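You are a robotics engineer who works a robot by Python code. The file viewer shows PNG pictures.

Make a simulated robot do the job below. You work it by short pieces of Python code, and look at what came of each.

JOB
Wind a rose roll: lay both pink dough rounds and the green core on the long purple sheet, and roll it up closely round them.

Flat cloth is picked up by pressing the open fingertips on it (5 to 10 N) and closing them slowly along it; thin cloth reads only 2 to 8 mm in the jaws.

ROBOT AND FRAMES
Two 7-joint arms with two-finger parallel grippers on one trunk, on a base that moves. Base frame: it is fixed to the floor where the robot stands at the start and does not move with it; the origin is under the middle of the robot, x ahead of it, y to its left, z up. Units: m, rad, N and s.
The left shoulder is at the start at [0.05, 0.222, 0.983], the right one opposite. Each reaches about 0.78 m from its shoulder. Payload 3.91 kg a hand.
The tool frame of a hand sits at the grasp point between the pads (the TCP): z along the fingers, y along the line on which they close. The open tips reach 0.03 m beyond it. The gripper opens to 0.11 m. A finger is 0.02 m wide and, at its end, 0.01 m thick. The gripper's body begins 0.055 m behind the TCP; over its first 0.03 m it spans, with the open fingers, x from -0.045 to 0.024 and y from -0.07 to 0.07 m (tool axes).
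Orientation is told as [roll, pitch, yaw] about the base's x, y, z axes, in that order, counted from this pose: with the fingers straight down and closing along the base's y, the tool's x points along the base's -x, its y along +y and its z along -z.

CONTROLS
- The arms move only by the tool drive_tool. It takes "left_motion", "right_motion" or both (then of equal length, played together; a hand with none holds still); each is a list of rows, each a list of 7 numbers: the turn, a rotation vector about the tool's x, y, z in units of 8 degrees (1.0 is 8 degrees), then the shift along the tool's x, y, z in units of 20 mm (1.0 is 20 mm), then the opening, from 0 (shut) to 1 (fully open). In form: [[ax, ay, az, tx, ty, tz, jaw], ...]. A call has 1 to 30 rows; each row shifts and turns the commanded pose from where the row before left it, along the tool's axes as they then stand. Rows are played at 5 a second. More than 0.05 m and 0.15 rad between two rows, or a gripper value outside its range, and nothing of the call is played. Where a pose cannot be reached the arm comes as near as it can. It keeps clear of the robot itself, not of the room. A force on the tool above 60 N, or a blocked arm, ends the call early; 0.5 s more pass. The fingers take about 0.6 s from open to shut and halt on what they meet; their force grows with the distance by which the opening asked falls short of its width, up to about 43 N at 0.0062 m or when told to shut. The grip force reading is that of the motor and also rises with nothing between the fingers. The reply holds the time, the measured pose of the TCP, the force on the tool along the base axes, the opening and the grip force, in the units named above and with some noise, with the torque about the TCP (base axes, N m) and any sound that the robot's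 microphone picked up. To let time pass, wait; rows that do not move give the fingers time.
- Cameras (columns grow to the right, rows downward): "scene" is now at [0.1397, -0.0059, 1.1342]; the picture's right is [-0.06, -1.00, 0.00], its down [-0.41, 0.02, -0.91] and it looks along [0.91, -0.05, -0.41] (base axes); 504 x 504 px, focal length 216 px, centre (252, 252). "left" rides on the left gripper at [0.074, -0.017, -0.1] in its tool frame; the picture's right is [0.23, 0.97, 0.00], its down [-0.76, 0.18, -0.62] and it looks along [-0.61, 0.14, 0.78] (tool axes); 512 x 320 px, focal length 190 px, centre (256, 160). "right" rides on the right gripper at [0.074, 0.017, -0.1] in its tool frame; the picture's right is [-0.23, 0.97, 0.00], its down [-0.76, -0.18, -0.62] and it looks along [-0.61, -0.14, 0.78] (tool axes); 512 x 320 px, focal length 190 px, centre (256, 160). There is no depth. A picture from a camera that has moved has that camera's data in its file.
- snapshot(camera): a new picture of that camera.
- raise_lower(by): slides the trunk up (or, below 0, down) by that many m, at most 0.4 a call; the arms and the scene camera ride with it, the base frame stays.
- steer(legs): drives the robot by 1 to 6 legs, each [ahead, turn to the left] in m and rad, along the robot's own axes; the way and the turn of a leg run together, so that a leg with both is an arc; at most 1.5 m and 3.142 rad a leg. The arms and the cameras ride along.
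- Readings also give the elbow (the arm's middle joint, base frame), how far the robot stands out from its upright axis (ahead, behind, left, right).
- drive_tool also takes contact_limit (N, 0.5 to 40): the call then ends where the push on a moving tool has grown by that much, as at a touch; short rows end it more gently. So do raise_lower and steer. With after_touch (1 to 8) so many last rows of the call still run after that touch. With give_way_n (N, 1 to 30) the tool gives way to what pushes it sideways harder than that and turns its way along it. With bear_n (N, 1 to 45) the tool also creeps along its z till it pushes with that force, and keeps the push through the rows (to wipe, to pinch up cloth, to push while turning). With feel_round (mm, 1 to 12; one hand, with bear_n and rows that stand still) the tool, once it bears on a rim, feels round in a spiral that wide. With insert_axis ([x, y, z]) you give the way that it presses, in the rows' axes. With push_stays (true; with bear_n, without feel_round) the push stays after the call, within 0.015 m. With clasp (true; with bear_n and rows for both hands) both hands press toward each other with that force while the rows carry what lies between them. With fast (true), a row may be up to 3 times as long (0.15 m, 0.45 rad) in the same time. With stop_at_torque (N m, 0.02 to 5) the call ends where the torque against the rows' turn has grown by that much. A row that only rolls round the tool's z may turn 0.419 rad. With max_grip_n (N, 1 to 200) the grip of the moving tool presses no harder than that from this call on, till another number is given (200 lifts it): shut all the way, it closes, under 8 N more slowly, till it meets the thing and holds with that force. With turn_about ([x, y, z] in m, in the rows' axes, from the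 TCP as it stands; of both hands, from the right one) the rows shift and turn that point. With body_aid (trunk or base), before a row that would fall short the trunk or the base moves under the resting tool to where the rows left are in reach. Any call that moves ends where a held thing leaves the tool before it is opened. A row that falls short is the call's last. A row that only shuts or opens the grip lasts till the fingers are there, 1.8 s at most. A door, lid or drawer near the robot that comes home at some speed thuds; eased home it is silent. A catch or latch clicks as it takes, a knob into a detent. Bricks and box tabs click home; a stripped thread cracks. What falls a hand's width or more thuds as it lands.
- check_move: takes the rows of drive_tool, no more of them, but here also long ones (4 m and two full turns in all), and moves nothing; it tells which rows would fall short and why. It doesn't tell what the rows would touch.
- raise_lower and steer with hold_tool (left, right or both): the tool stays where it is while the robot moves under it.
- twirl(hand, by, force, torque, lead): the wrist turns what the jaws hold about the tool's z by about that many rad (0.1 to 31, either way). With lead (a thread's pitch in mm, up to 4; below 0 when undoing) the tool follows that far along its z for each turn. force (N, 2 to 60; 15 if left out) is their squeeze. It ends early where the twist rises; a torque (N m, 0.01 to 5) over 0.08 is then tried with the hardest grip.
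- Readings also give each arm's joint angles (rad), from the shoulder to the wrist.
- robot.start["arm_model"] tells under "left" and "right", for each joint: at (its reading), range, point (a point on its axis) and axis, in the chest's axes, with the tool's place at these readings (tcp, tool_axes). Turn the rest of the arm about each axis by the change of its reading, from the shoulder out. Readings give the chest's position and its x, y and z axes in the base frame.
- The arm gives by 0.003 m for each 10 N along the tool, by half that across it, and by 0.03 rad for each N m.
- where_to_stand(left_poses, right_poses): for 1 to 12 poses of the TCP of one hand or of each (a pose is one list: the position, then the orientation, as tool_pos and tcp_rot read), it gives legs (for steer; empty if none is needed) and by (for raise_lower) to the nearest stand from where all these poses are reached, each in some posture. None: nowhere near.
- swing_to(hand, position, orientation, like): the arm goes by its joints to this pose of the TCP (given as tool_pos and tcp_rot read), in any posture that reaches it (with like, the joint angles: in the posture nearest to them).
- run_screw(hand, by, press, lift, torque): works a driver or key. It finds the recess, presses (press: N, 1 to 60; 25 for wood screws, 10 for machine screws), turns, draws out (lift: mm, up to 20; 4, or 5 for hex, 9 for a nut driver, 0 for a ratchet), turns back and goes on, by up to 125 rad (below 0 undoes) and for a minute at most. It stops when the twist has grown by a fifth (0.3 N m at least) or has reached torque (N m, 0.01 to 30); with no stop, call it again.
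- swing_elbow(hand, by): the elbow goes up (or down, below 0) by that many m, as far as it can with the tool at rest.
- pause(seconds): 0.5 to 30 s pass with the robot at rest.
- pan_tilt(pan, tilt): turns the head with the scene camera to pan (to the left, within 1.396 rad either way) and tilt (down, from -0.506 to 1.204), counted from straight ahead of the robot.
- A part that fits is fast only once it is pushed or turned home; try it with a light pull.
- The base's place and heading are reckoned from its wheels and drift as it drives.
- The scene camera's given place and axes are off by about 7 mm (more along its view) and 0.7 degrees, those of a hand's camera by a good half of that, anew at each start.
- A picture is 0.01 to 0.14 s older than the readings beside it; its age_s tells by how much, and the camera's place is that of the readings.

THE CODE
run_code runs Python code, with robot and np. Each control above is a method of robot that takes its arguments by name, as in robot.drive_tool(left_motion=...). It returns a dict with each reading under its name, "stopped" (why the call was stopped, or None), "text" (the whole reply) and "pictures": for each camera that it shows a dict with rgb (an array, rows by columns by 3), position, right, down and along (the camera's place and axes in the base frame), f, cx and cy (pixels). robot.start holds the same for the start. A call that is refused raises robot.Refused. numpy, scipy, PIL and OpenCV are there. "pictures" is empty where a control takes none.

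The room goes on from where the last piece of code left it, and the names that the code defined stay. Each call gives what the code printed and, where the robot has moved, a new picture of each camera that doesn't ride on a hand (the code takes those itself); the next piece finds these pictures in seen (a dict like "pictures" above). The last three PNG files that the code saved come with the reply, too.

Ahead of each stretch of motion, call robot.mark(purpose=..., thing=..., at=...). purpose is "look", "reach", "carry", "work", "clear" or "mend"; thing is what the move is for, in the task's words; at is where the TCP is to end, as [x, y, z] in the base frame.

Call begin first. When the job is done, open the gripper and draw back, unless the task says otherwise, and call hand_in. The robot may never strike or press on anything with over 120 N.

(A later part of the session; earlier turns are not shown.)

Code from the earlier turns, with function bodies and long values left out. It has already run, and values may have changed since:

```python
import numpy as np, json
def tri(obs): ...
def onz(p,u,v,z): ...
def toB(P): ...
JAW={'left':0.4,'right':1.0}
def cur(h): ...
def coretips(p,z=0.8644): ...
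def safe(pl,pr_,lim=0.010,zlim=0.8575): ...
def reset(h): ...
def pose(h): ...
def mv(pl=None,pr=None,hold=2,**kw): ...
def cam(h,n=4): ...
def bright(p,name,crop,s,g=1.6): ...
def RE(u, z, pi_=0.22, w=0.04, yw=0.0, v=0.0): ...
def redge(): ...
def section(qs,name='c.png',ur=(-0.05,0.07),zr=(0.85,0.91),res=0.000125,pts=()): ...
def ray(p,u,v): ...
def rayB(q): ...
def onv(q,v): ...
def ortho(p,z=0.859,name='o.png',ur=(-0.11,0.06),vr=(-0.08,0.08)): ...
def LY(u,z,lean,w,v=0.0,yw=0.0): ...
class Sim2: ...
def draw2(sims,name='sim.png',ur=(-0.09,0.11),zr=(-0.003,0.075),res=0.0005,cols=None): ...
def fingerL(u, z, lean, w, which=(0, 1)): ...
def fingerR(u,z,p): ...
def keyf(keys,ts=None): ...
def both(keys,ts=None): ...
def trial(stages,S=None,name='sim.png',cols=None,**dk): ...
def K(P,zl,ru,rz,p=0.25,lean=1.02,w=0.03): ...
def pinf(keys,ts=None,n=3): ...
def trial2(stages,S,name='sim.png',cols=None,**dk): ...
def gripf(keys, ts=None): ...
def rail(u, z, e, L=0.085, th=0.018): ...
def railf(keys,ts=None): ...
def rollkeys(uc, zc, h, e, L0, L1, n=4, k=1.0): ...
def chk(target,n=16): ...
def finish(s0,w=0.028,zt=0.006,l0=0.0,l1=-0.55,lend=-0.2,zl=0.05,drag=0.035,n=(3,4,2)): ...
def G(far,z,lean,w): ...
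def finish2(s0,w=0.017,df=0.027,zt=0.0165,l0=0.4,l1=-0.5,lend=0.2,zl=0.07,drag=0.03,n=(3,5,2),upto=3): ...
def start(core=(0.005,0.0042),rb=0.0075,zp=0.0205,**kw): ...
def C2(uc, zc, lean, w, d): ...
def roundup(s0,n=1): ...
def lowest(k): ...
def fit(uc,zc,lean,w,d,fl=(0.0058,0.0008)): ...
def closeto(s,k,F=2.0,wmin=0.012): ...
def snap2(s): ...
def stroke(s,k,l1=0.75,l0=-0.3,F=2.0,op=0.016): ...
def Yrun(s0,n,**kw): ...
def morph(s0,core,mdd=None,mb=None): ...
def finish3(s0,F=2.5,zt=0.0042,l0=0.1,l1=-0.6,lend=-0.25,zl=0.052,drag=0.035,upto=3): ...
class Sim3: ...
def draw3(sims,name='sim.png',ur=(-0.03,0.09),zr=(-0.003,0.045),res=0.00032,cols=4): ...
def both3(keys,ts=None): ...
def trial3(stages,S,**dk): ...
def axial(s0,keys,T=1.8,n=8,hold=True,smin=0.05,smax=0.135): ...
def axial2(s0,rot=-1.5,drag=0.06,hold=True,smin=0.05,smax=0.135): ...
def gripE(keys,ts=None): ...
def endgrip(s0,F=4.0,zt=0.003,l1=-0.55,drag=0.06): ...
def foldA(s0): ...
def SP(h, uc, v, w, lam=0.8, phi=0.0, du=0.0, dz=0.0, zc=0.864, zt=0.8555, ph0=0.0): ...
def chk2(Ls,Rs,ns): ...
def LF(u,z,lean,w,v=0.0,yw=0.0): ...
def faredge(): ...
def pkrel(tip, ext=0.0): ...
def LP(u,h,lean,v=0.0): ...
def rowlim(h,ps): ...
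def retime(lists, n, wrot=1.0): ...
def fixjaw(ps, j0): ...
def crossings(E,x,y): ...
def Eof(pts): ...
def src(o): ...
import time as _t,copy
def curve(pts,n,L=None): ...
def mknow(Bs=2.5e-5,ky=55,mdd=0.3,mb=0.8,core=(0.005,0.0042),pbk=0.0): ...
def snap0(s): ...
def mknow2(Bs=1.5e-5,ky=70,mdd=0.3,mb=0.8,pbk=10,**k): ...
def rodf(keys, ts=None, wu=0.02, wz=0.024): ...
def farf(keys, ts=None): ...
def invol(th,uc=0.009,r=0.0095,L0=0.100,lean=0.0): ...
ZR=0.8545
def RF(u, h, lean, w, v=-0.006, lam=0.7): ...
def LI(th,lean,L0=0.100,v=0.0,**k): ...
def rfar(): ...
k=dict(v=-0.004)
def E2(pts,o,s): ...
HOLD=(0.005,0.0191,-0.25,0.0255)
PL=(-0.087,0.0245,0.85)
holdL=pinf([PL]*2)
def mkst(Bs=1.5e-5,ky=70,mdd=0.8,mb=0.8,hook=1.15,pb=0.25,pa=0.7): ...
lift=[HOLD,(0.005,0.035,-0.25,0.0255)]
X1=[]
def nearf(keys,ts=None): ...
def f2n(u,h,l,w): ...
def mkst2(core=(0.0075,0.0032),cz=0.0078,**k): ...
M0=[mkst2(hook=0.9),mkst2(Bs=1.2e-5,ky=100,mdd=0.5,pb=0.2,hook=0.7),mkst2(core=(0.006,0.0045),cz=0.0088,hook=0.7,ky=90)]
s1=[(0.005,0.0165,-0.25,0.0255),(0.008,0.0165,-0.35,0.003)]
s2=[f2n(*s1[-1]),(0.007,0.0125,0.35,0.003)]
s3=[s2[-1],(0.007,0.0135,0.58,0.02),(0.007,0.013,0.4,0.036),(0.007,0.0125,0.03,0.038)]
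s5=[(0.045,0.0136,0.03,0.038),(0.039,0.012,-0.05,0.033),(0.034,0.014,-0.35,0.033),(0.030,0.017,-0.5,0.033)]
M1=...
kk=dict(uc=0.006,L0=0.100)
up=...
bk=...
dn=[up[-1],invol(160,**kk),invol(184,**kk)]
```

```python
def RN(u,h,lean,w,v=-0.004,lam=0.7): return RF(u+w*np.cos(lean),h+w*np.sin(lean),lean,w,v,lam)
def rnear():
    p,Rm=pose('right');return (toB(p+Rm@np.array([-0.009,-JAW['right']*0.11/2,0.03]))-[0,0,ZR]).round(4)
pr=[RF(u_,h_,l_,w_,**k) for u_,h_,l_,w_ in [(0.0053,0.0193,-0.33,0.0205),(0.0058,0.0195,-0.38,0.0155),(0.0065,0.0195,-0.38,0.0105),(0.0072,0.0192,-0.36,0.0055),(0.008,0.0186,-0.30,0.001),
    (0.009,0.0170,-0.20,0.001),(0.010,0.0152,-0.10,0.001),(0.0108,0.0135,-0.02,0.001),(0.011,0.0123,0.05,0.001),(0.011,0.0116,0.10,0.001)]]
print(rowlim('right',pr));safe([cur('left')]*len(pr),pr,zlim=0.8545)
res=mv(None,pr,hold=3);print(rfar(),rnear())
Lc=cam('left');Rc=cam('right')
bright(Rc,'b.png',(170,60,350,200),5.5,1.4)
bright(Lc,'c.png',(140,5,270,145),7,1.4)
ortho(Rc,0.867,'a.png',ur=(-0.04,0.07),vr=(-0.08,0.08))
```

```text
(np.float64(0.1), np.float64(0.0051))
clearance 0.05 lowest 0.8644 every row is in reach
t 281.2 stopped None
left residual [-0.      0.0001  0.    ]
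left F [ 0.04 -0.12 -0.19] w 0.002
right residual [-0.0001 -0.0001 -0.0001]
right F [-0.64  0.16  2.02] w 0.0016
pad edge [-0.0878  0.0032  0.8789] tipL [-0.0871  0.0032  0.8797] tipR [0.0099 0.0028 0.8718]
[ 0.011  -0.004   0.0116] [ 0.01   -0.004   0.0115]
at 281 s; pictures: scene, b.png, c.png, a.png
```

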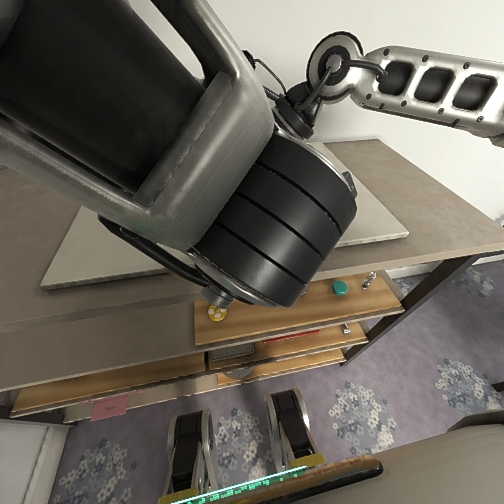

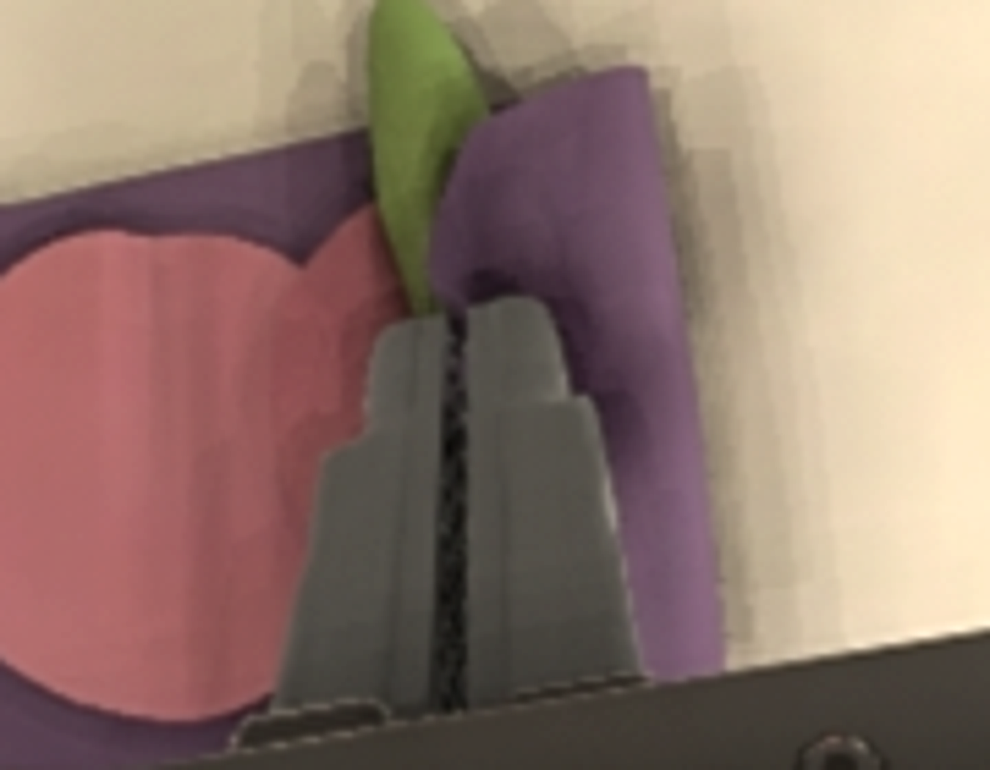

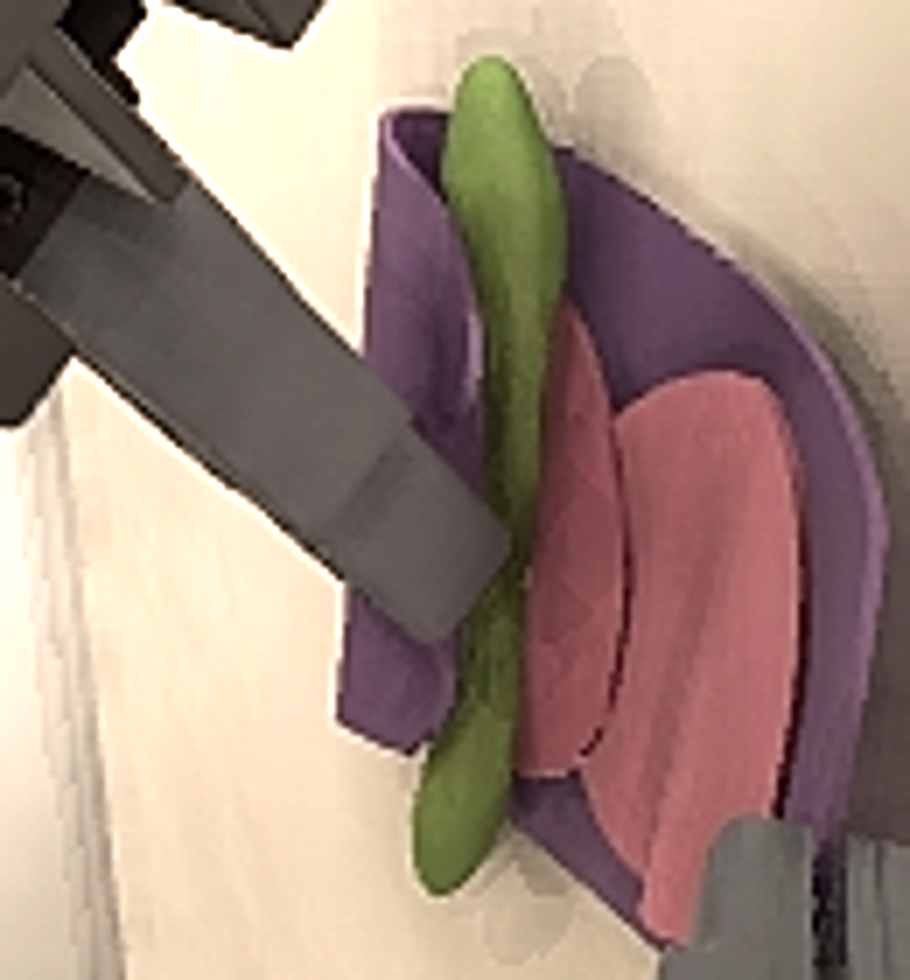

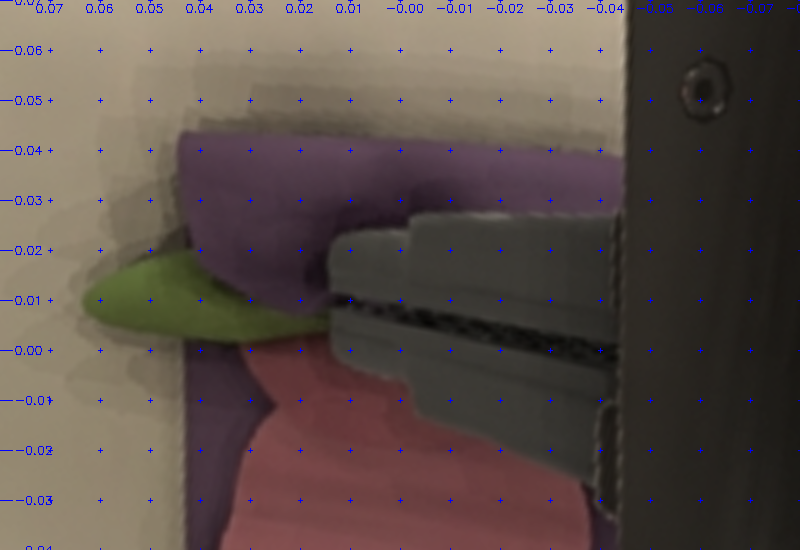

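```python
pr=[RF(u_,h_,l_,0.001,**k) for u_,h_,l_ in [(0.0100,0.0130,-0.03),(0.0082,0.0146,-0.16),(0.0055,0.0154,-0.25),(0.0025,0.0154,-0.25),(-0.0005,0.0149,-0.25),(-0.003,0.0140,-0.23),(-0.0045,0.0132,-0.2)]]
print(rowlim('right',pr));safe([cur('left')]*len(pr),pr,zlim=0.8545)
res=mv(None,pr,hold=3);print(rfar(),rnear())
Lc=cam('left');Rc=cam('right')
bright(Rc,'b.png',(170,60,350,200),5.5,1.4)
bright(Lc,'c.png',(140,5,270,145),7,1.4)
ortho(Rc,0.867,'a.png',ur=(-0.04,0.07),vr=(-0.08,0.08))
```

```text
(np.float64(0.13), np.float64(0.0032))
clearance 0.0543 lowest 0.8651 every row is in reach
t 283.3 stopped None
left residual [-0.      0.0001  0.    ]
left F [-0.01 -0.18 -0.12] w 0.002
right residual [-0.0002  0.0011 -0.0007]
right F [ 0.87 -0.09  1.12] w 0.0016
pad edge [-0.0878  0.0032  0.8789] tipL [-0.0871  0.0032  0.8797] tipR [-0.0039  0.0033  0.8733]
[-0.0046 -0.0036  0.013 ] [-0.0055 -0.0036  0.0132]
at 283 s; pictures: scene, b.png, c.png, a.png
```

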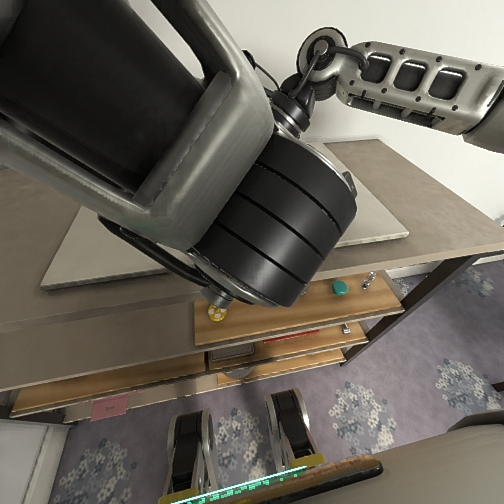

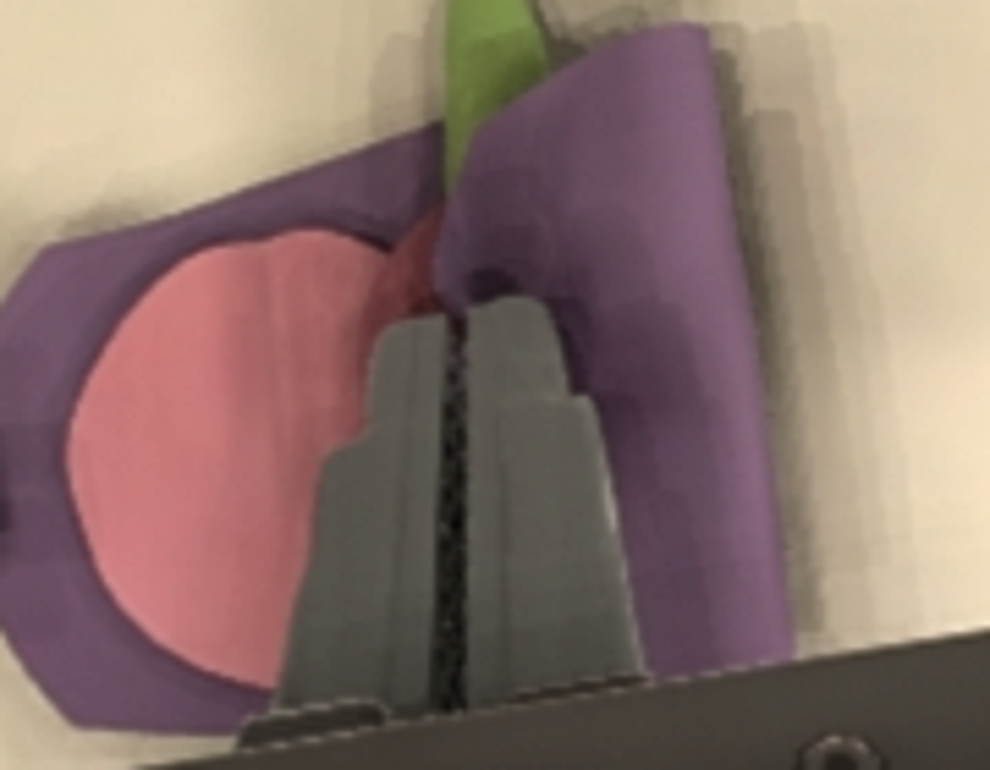

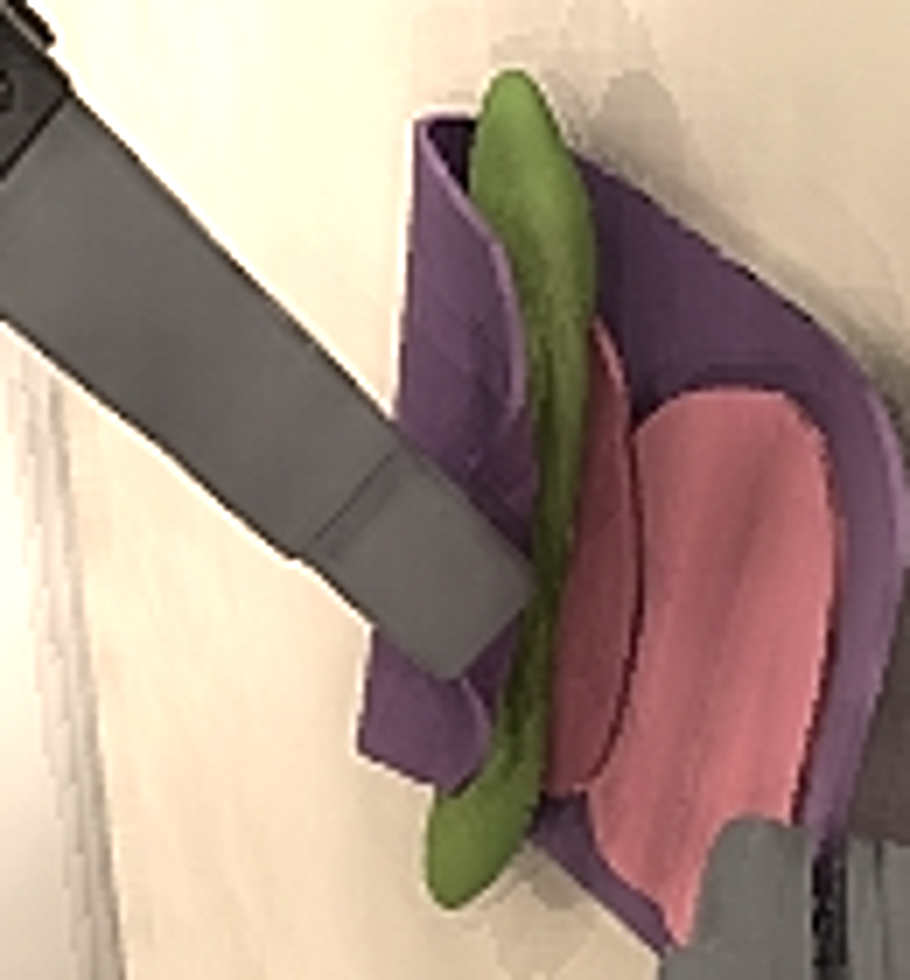

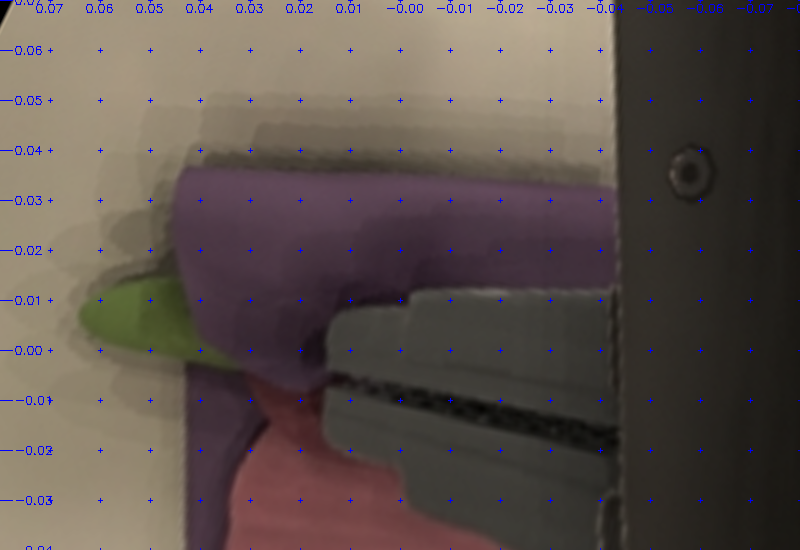

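```python
pr=[RF(u_,h_,l_,0.001,**k) for u_,h_,l_ in [(-0.0052,0.0158,-0.22),(-0.0078,0.0178,-0.23),(-0.011,0.0176,-0.2),(-0.014,0.0162,-0.12),(-0.0155,0.0146,-0.04)]]
print(rowlim('right',pr));safe([cur('left')]*len(pr),pr,zlim=0.8545)
res=mv(None,pr,hold=3);print(rfar(),rnear())
Lc=cam('left');Rc=cam('right')
bright(Rc,'b.png',(170,60,350,200),5.5,1.4)
bright(Lc,'c.png',(140,5,270,145),7,1.4)
ortho(Rc,0.867,'a.png',ur=(-0.04,0.07),vr=(-0.08,0.08))
```

```text
(np.float64(0.08), np.float64(0.0054))
clearance 0.0368 lowest 0.8675 every row is in reach
t 285.0 stopped None
left residual [-0.     -0.      0.0001]
left F [-0.01  0.07 -0.1 ] w 0.002
right residual [0.0011 0.0004 0.0002]
right F [0.13 0.15 0.21] w 0.0016
pad edge [-0.0878  0.0032  0.879 ] tipL [-0.0871  0.0032  0.8797] tipR [-0.0154  0.003   0.875 ]
[-0.0151 -0.0039  0.0147] [-0.0161 -0.0039  0.0147]
at 285 s; pictures: scene, b.png, c.png, a.png
```

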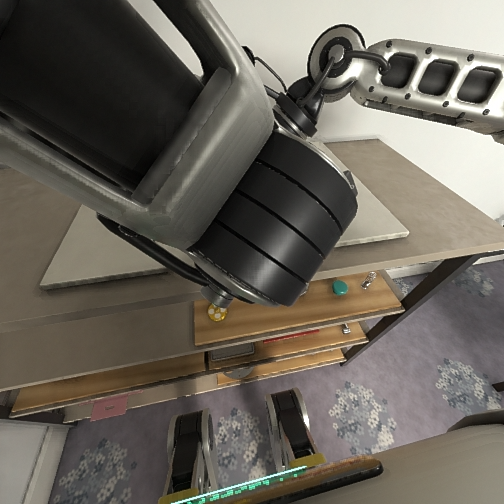

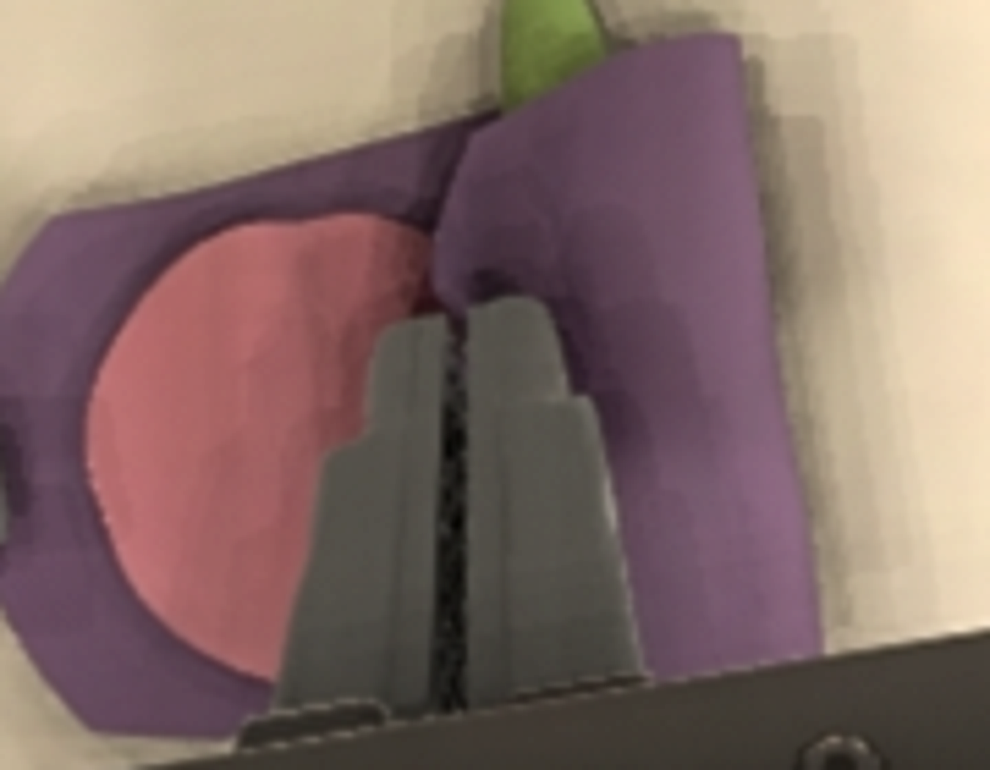

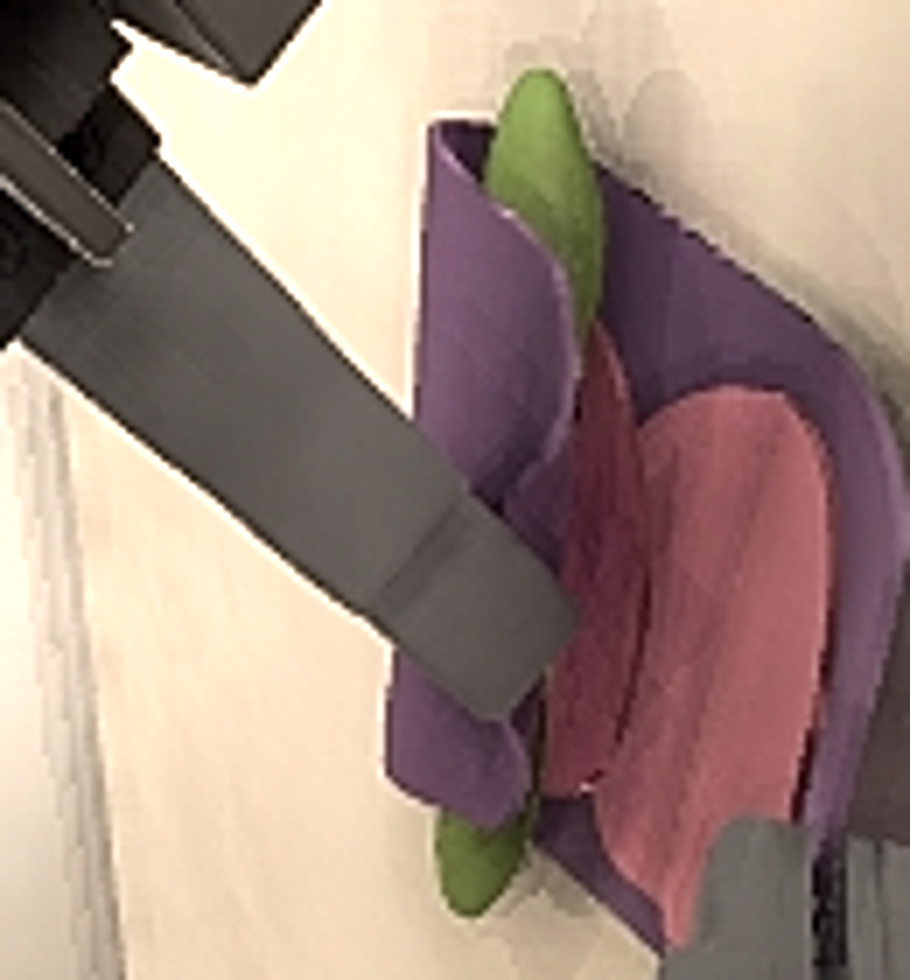

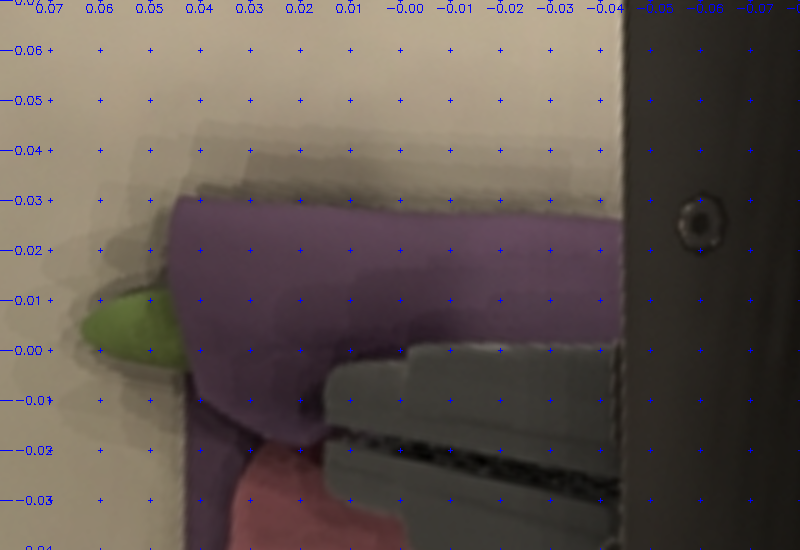

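```python
print(res['right_gripper_force'],res['right_width'],res['left_gripper_force'])
Rc=cam('right',8);Lc=cam('left',8)
bright(Rc,'b.png',(232,95,282,140),20,2.0)
bright(Lc,'c.png',(195,50,240,125),14,1.9)
```

```text
27.3 0.0016 9.4
at 285 s; pictures: b.png, c.png
```

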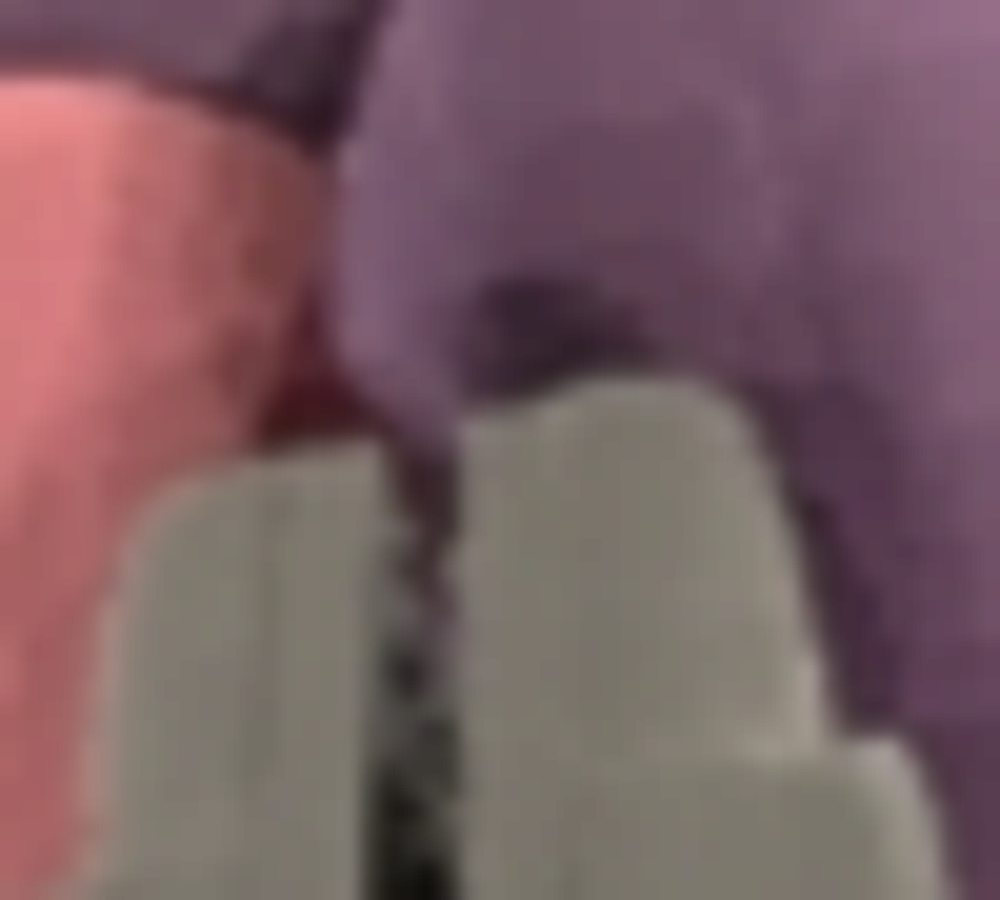

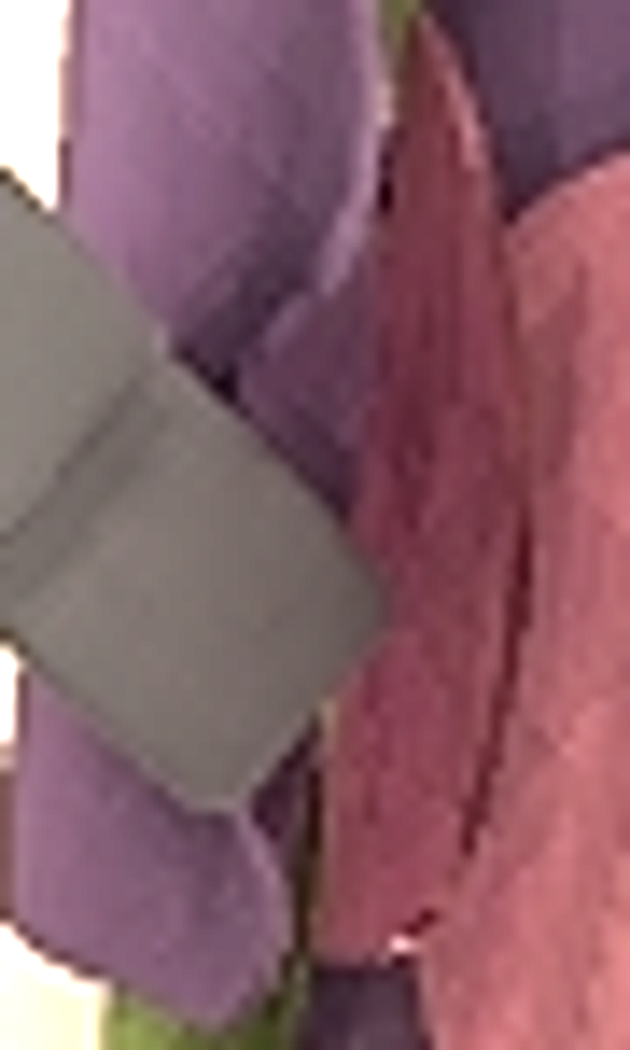

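```python
PL=(-0.087,0.0245,0.85);holdL=pinf([PL]*2)
def mks3(Bs=1.5e-5,ky=90,mdd=0.9,mb=0.55,hook=0.9,kink=-0.7,pb=0.15,pa=0.6,core=(0.006,0.0042)):
    s=Sim2(Bs=Bs,ky=ky,mdd=mdd,mb=mb,core=core)
    Pp=curve([(-0.0915,0.0285),(-0.087,0.0245),(-0.076,0.012),(-0.055,0.0025),(-0.03,0.001),(0.0,0.001),(0.010,0.001),(0.018,0.0012),(0.0255,0.004),(0.028,0.0105),(0.025,0.017),(0.017,0.0198),(0.007,0.0182),(-0.005,0.0145),(-0.015,0.0135),(-0.024,0.017)],63)
    Pb=curve([(-0.0745,0.0136),(-0.055,0.0045),(-0.03,0.0029),(-0.002,0.0029)],26)
    Pa=curve([(-0.021,0.0047),(-0.003,0.0047),(0.007,0.0031),(0.016,0.0031),(0.023,0.005),(0.0258,0.0105),(0.0232,0.0156),(0.016,0.0177),(0.005,0.0158)],26)
    s.X=np.r_[Pp,Pb,Pa];s.l0=np.linalg.norm(s.X[s.sg+1]-s.X[s.sg],axis=1);th=s.angles();s.th0=th
    b=s.bn;l=s.l0[0];tp=np.zeros(len(b));d=(62-b)*l;sh=s.id[b]==0
    m=sh&(d>0.019)&(d<0.035);tp[m]=hook/m.sum()
    m=sh&(d>0.008)&(d<0.017);tp[m]=kink/m.sum()
    m=sh&(d>0.038)&(d<0.078);tp[m]=np.maximum(th[m],0)*pb
    m=(s.id[b]==2)&(s.X[b,0]>0.012);tp[m]=th[m]*pa
    s.tp=tp;s.c=np.array([0.0035,0.0052+core[1],0.0]);s.snaps=[]
    s.run(farf([(-0.015,0.0147,-0.04,0.02)]*2),0.3,0,pin=holdL);return s
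M0=[mks3(),mks3(Bs=1.2e-5,ky=110,hook=0.7,kink=-0.3,mdd=0.6),mks3(Bs=1.7e-5,ky=80,hook=0.6,kink=-1.0,pb=0.25)]
print(M0[0].l0[:62].sum())
hop=[(-0.015,0.0147,-0.04,0.02),(-0.014,0.026,-0.1,0.02),(0.015,0.029,-0.3,0.008),(0.042,0.024,-0.5,0.002),(0.042,0.013,-0.6,0.002)]
kk=dict(uc=0.0,L0=0.097)
up=[PL,invol(35,lean=0.8,**kk),invol(60,lean=0.6,**kk),invol(90,lean=0.4,**kk),invol(115,lean=0.2,**kk),invol(135,lean=0.1,**kk)]
dn=[up[-1],invol(160,**kk),invol(184,**kk)]
M1=trial2([(farf(hop),0.7,2,holdL),(farf([hop[-1]]*2),1.3,5,pinf(up)),(None,0.6,2,pinf(dn)),(None,0.3,1,None)],M0,cols=5,ur=(-0.05,0.09),zr=(-0.003,0.055),res=0.00047)
```

```text
0.19289199582906102
turns [401, 374, 450] time 60
at 285 s; pictures: sim.png
```

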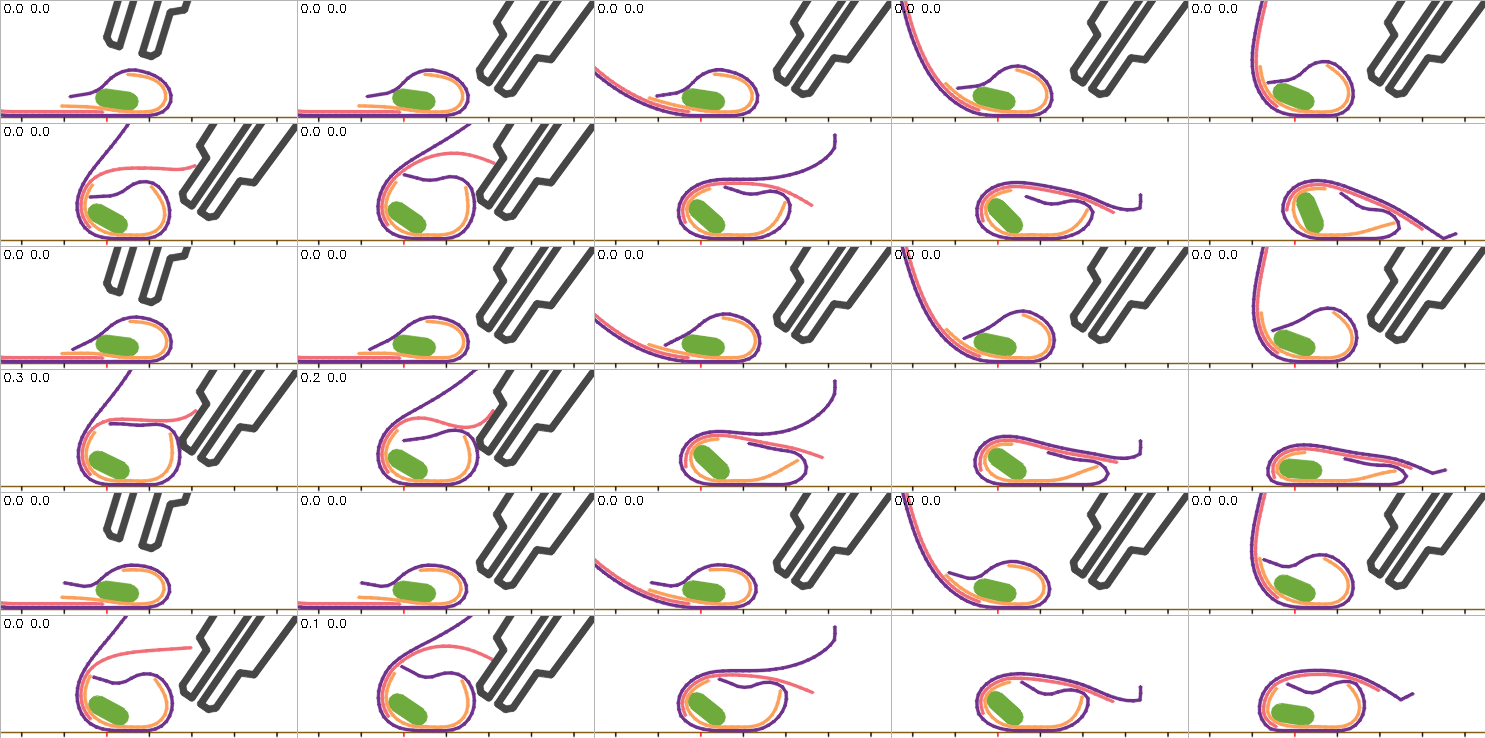

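```python
hop=[(-0.015,0.0147,-0.04,0.02),(-0.014,0.028,-0.1,0.02),(0.004,0.029,-0.15,0.008),(0.008,0.017,-0.2,0.003)]
db=[hop[-1],(0.022,0.018,-0.4,0.003),(0.036,0.019,-0.55,0.003)]
def sush(th,L0=0.097,adv=0.0,lean=0.0,r=0.0095): return invol(th,uc=adv,L0=L0+adv,lean=lean,r=r)
up=[PL,sush(35,lean=0.8),sush(60,lean=0.6),sush(90,adv=0.003,lean=0.4),sush(115,adv=0.008,lean=0.2),sush(138,adv=0.012,lean=0.1)]
dn=[up[-1],sush(160,adv=0.013),sush(184,adv=0.013)]
M1=trial2([(farf(hop),0.5,1,holdL),(farf(db),0.6,1,holdL),(farf([db[-1]]*2),1.3,5,pinf(up)),(None,0.6,2,pinf(dn)),(None,0.3,1,None)],M0,cols=5,ur=(-0.04,0.11),zr=(-0.003,0.055),res=0.0005)
```

```text
turns [408, 437, 431] time 54
at 285 s; pictures: sim.png
```

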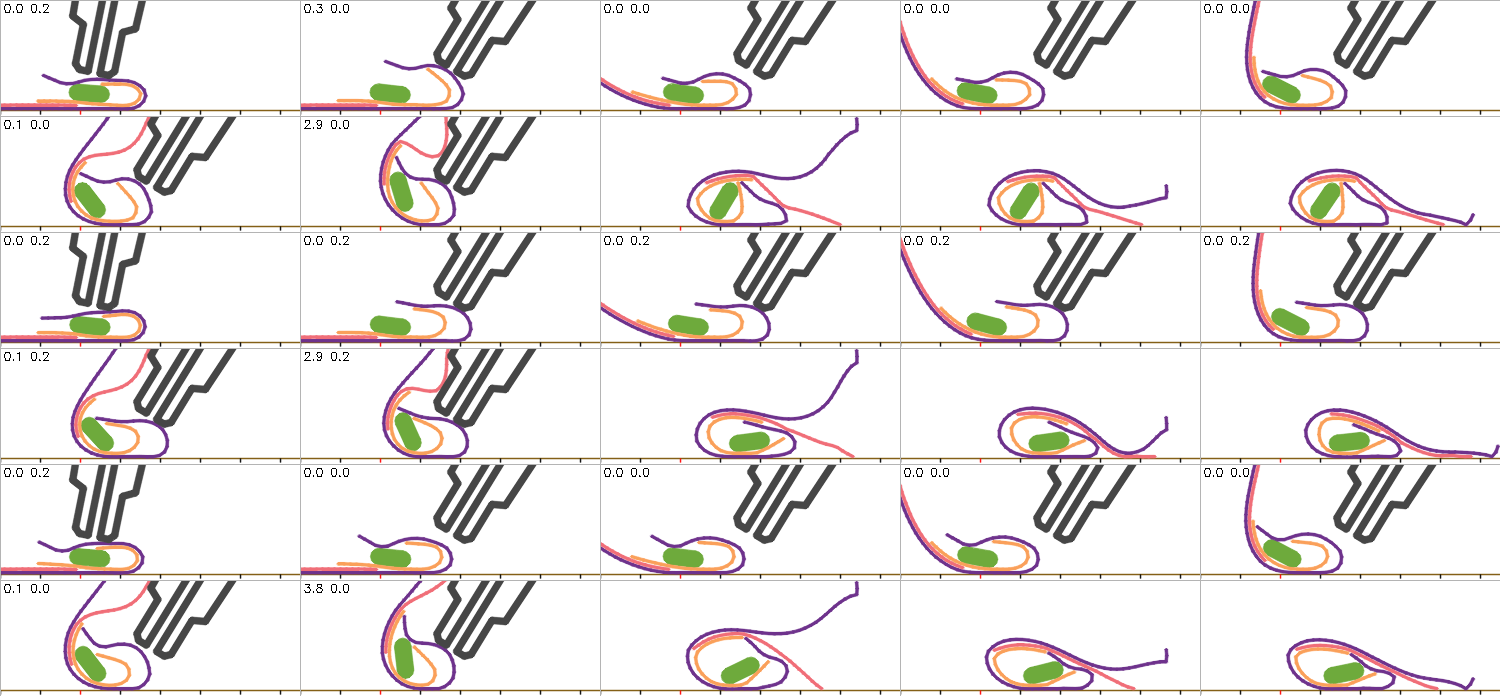

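```python
hop=[(-0.015,0.0147,-0.04,0.02),(-0.014,0.028,-0.1,0.02),(0.006,0.029,-0.1,0.012),(0.009,0.0155,-0.05,0.009)]
db=[hop[-1],(0.022,0.014,-0.05,0.009),(0.034,0.0135,-0.1,0.009),(0.040,0.013,-0.55,0.003)]
up=[PL,sush(35,lean=0.8,L0=0.095),sush(60,lean=0.6,L0=0.095),sush(90,lean=0.4,L0=0.095),sush(115,adv=0.002,lean=0.2,L0=0.095),sush(132,adv=0.003,lean=0.1,L0=0.095)]
dn=[up[-1],sush(160,adv=0.004,L0=0.095),sush(184,adv=0.004,L0=0.095)]
M1=trial2([(farf(hop),0.5,1,holdL),(farf(db),0.8,2,holdL),(farf([db[-1]]*2),1.3,4,pinf(up)),(None,0.6,2,pinf(dn)),(None,0.3,1,None)],M0,cols=5,ur=(-0.04,0.11),zr=(-0.003,0.055),res=0.0005)
```

```text
turns [505, 500, 503] time 54
at 285 s; pictures: sim.png
```

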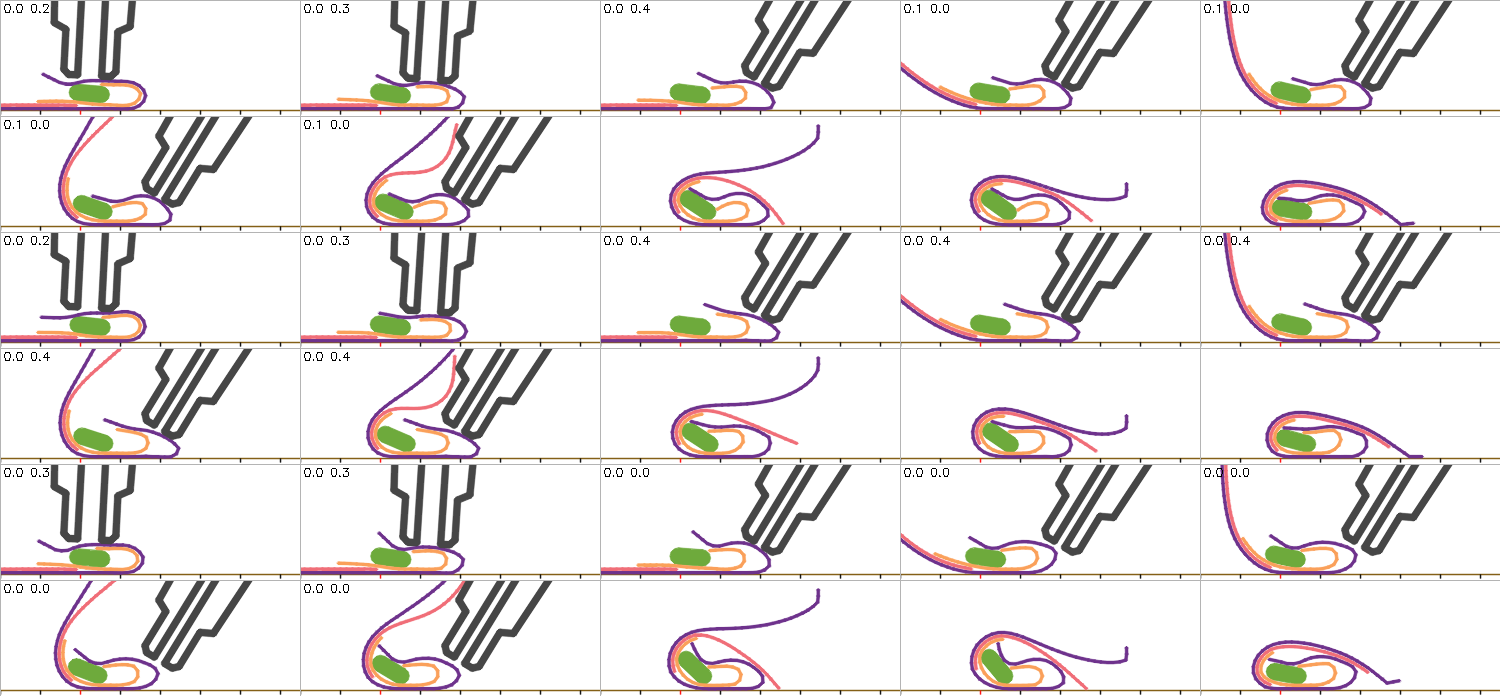

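```python
def Lp(x,y,h): return (toB(onz(Lc,140+x/7,5+y/7,ZR+h))-[0,0,ZR]).round(4)
print('earlier front-bottom of core',[Lp(x,y,0.0075).tolist() for x,y in [(597,250),(585,400),(570,560),(552,700),(535,820)]])
print('now',[Lp(x,y,0.0075).tolist() for x,y in [(606,230),(590,335),(567,560),(546,700),(535,810)]])
print('A lip',Lp(648,560,0.0055),'B far corners',Lp(638,430,0.004),Lp(598,795,0.004),'B near',Lp(830,500,0.012))
print('tips',toB(tri([(Lc,140+468/7,5+915/7),(Rc,*[c_ for c_ in (0,0)])])[0]) if False else coretips(Lc,0.864))
bright(Lc,'c.png',(185,10,275,145),7,1.9)
```

```text
earlier front-bottom of core [[-0.004, -0.0457, 0.0075], [-0.0054, -0.0275, 0.0075], [-0.0065, -0.0055, 0.0075], [-0.0062, 0.0171, 0.0075], [-0.0056, 0.0393, 0.0075]]
now [[-0.0055, -0.0484, 0.0075], [-0.0047, -0.0357, 0.0075], [-0.0057, -0.0052, 0.0075], [-0.0046, 0.0179, 0.0075], [-0.0052, 0.0375, 0.0075]]
A lip [-0.0223 -0.0115  0.0055] B far corners [-0.0137 -0.0264  0.004 ] [-0.0171  0.0289  0.004 ] B near [-0.0616 -0.0337  0.012 ]
tips [array([ 0.009 , -0.0604]), array([0.0133, 0.0649])]
at 285 s; pictures: c.png
```

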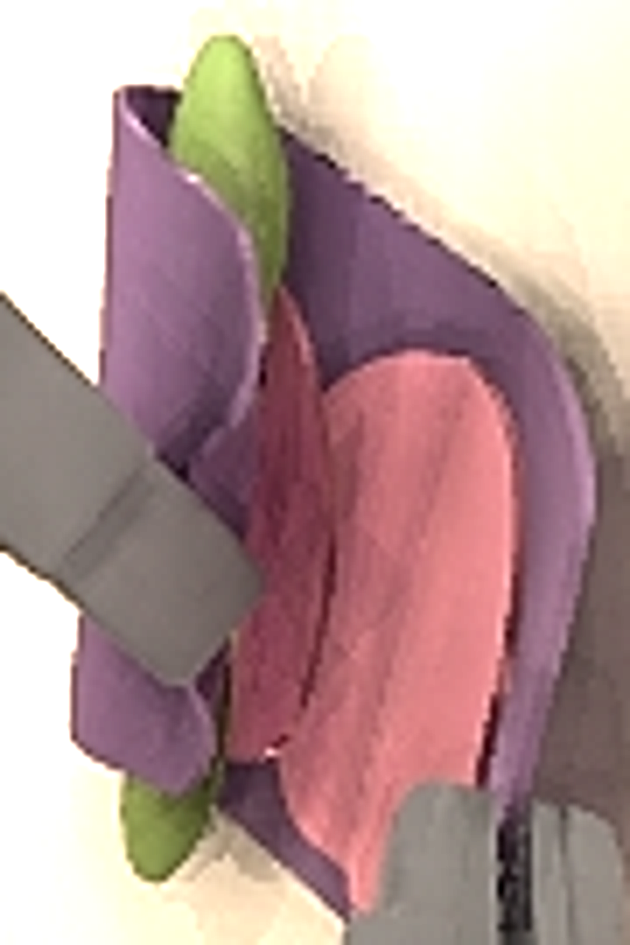

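```python
pr=[RF(u_,h_,l_,0.001,**k) for u_,h_,l_ in [(-0.0172,0.0130,-0.12),(-0.0185,0.0108,-0.2),(-0.0182,0.0092,-0.25),(-0.0155,0.0089,-0.25),(-0.012,0.0088,-0.25),(-0.009,0.0087,-0.25),(-0.0068,0.0086,-0.25)]]
print(rowlim('right',pr));safe([cur('left')]*len(pr),pr,zlim=0.8545)
robot.mark(purpose='mend',thing='green core: push it back into the fold',at=[float(x) for x in pr[-1][0]])
res=mv(None,pr,hold=3);print(rfar(),rnear(),res['right_gripper_force'])
Lc=cam('left');Rc=cam('right')
bright(Rc,'b.png',(170,60,350,200),5.5,1.4)
bright(Lc,'c.png',(140,5,270,145),7,1.4)
ortho(Rc,0.865,'a.png',ur=(-0.04,0.07),vr=(-0.08,0.08));print(coretips(Lc,0.864))
```

```text
(np.float64(0.081), np.float64(0.0035))
clearance 0.0393 lowest 0.86 every row is in reach
t 287.2 stopped None
left residual [-0.0002  0.0001 -0.    ]
left F [ 0.47 -0.03 -0.11] w 0.002
right residual [-0.0017 -0.0005  0.0011]
right F [-2.49  0.25  4.69] w 0.0016
pad edge [-0.0879  0.0032  0.879 ] tipL [-0.0872  0.0032  0.8797] tipR [-0.0064  0.0027  0.8692]
[-0.0074 -0.0041  0.009 ] [-0.0083 -0.0041  0.0092] 27.7
[array([ 0.0139, -0.0607]), array([0.0194, 0.0671])]
at 287 s; pictures: scene, b.png, c.png, a.png
```

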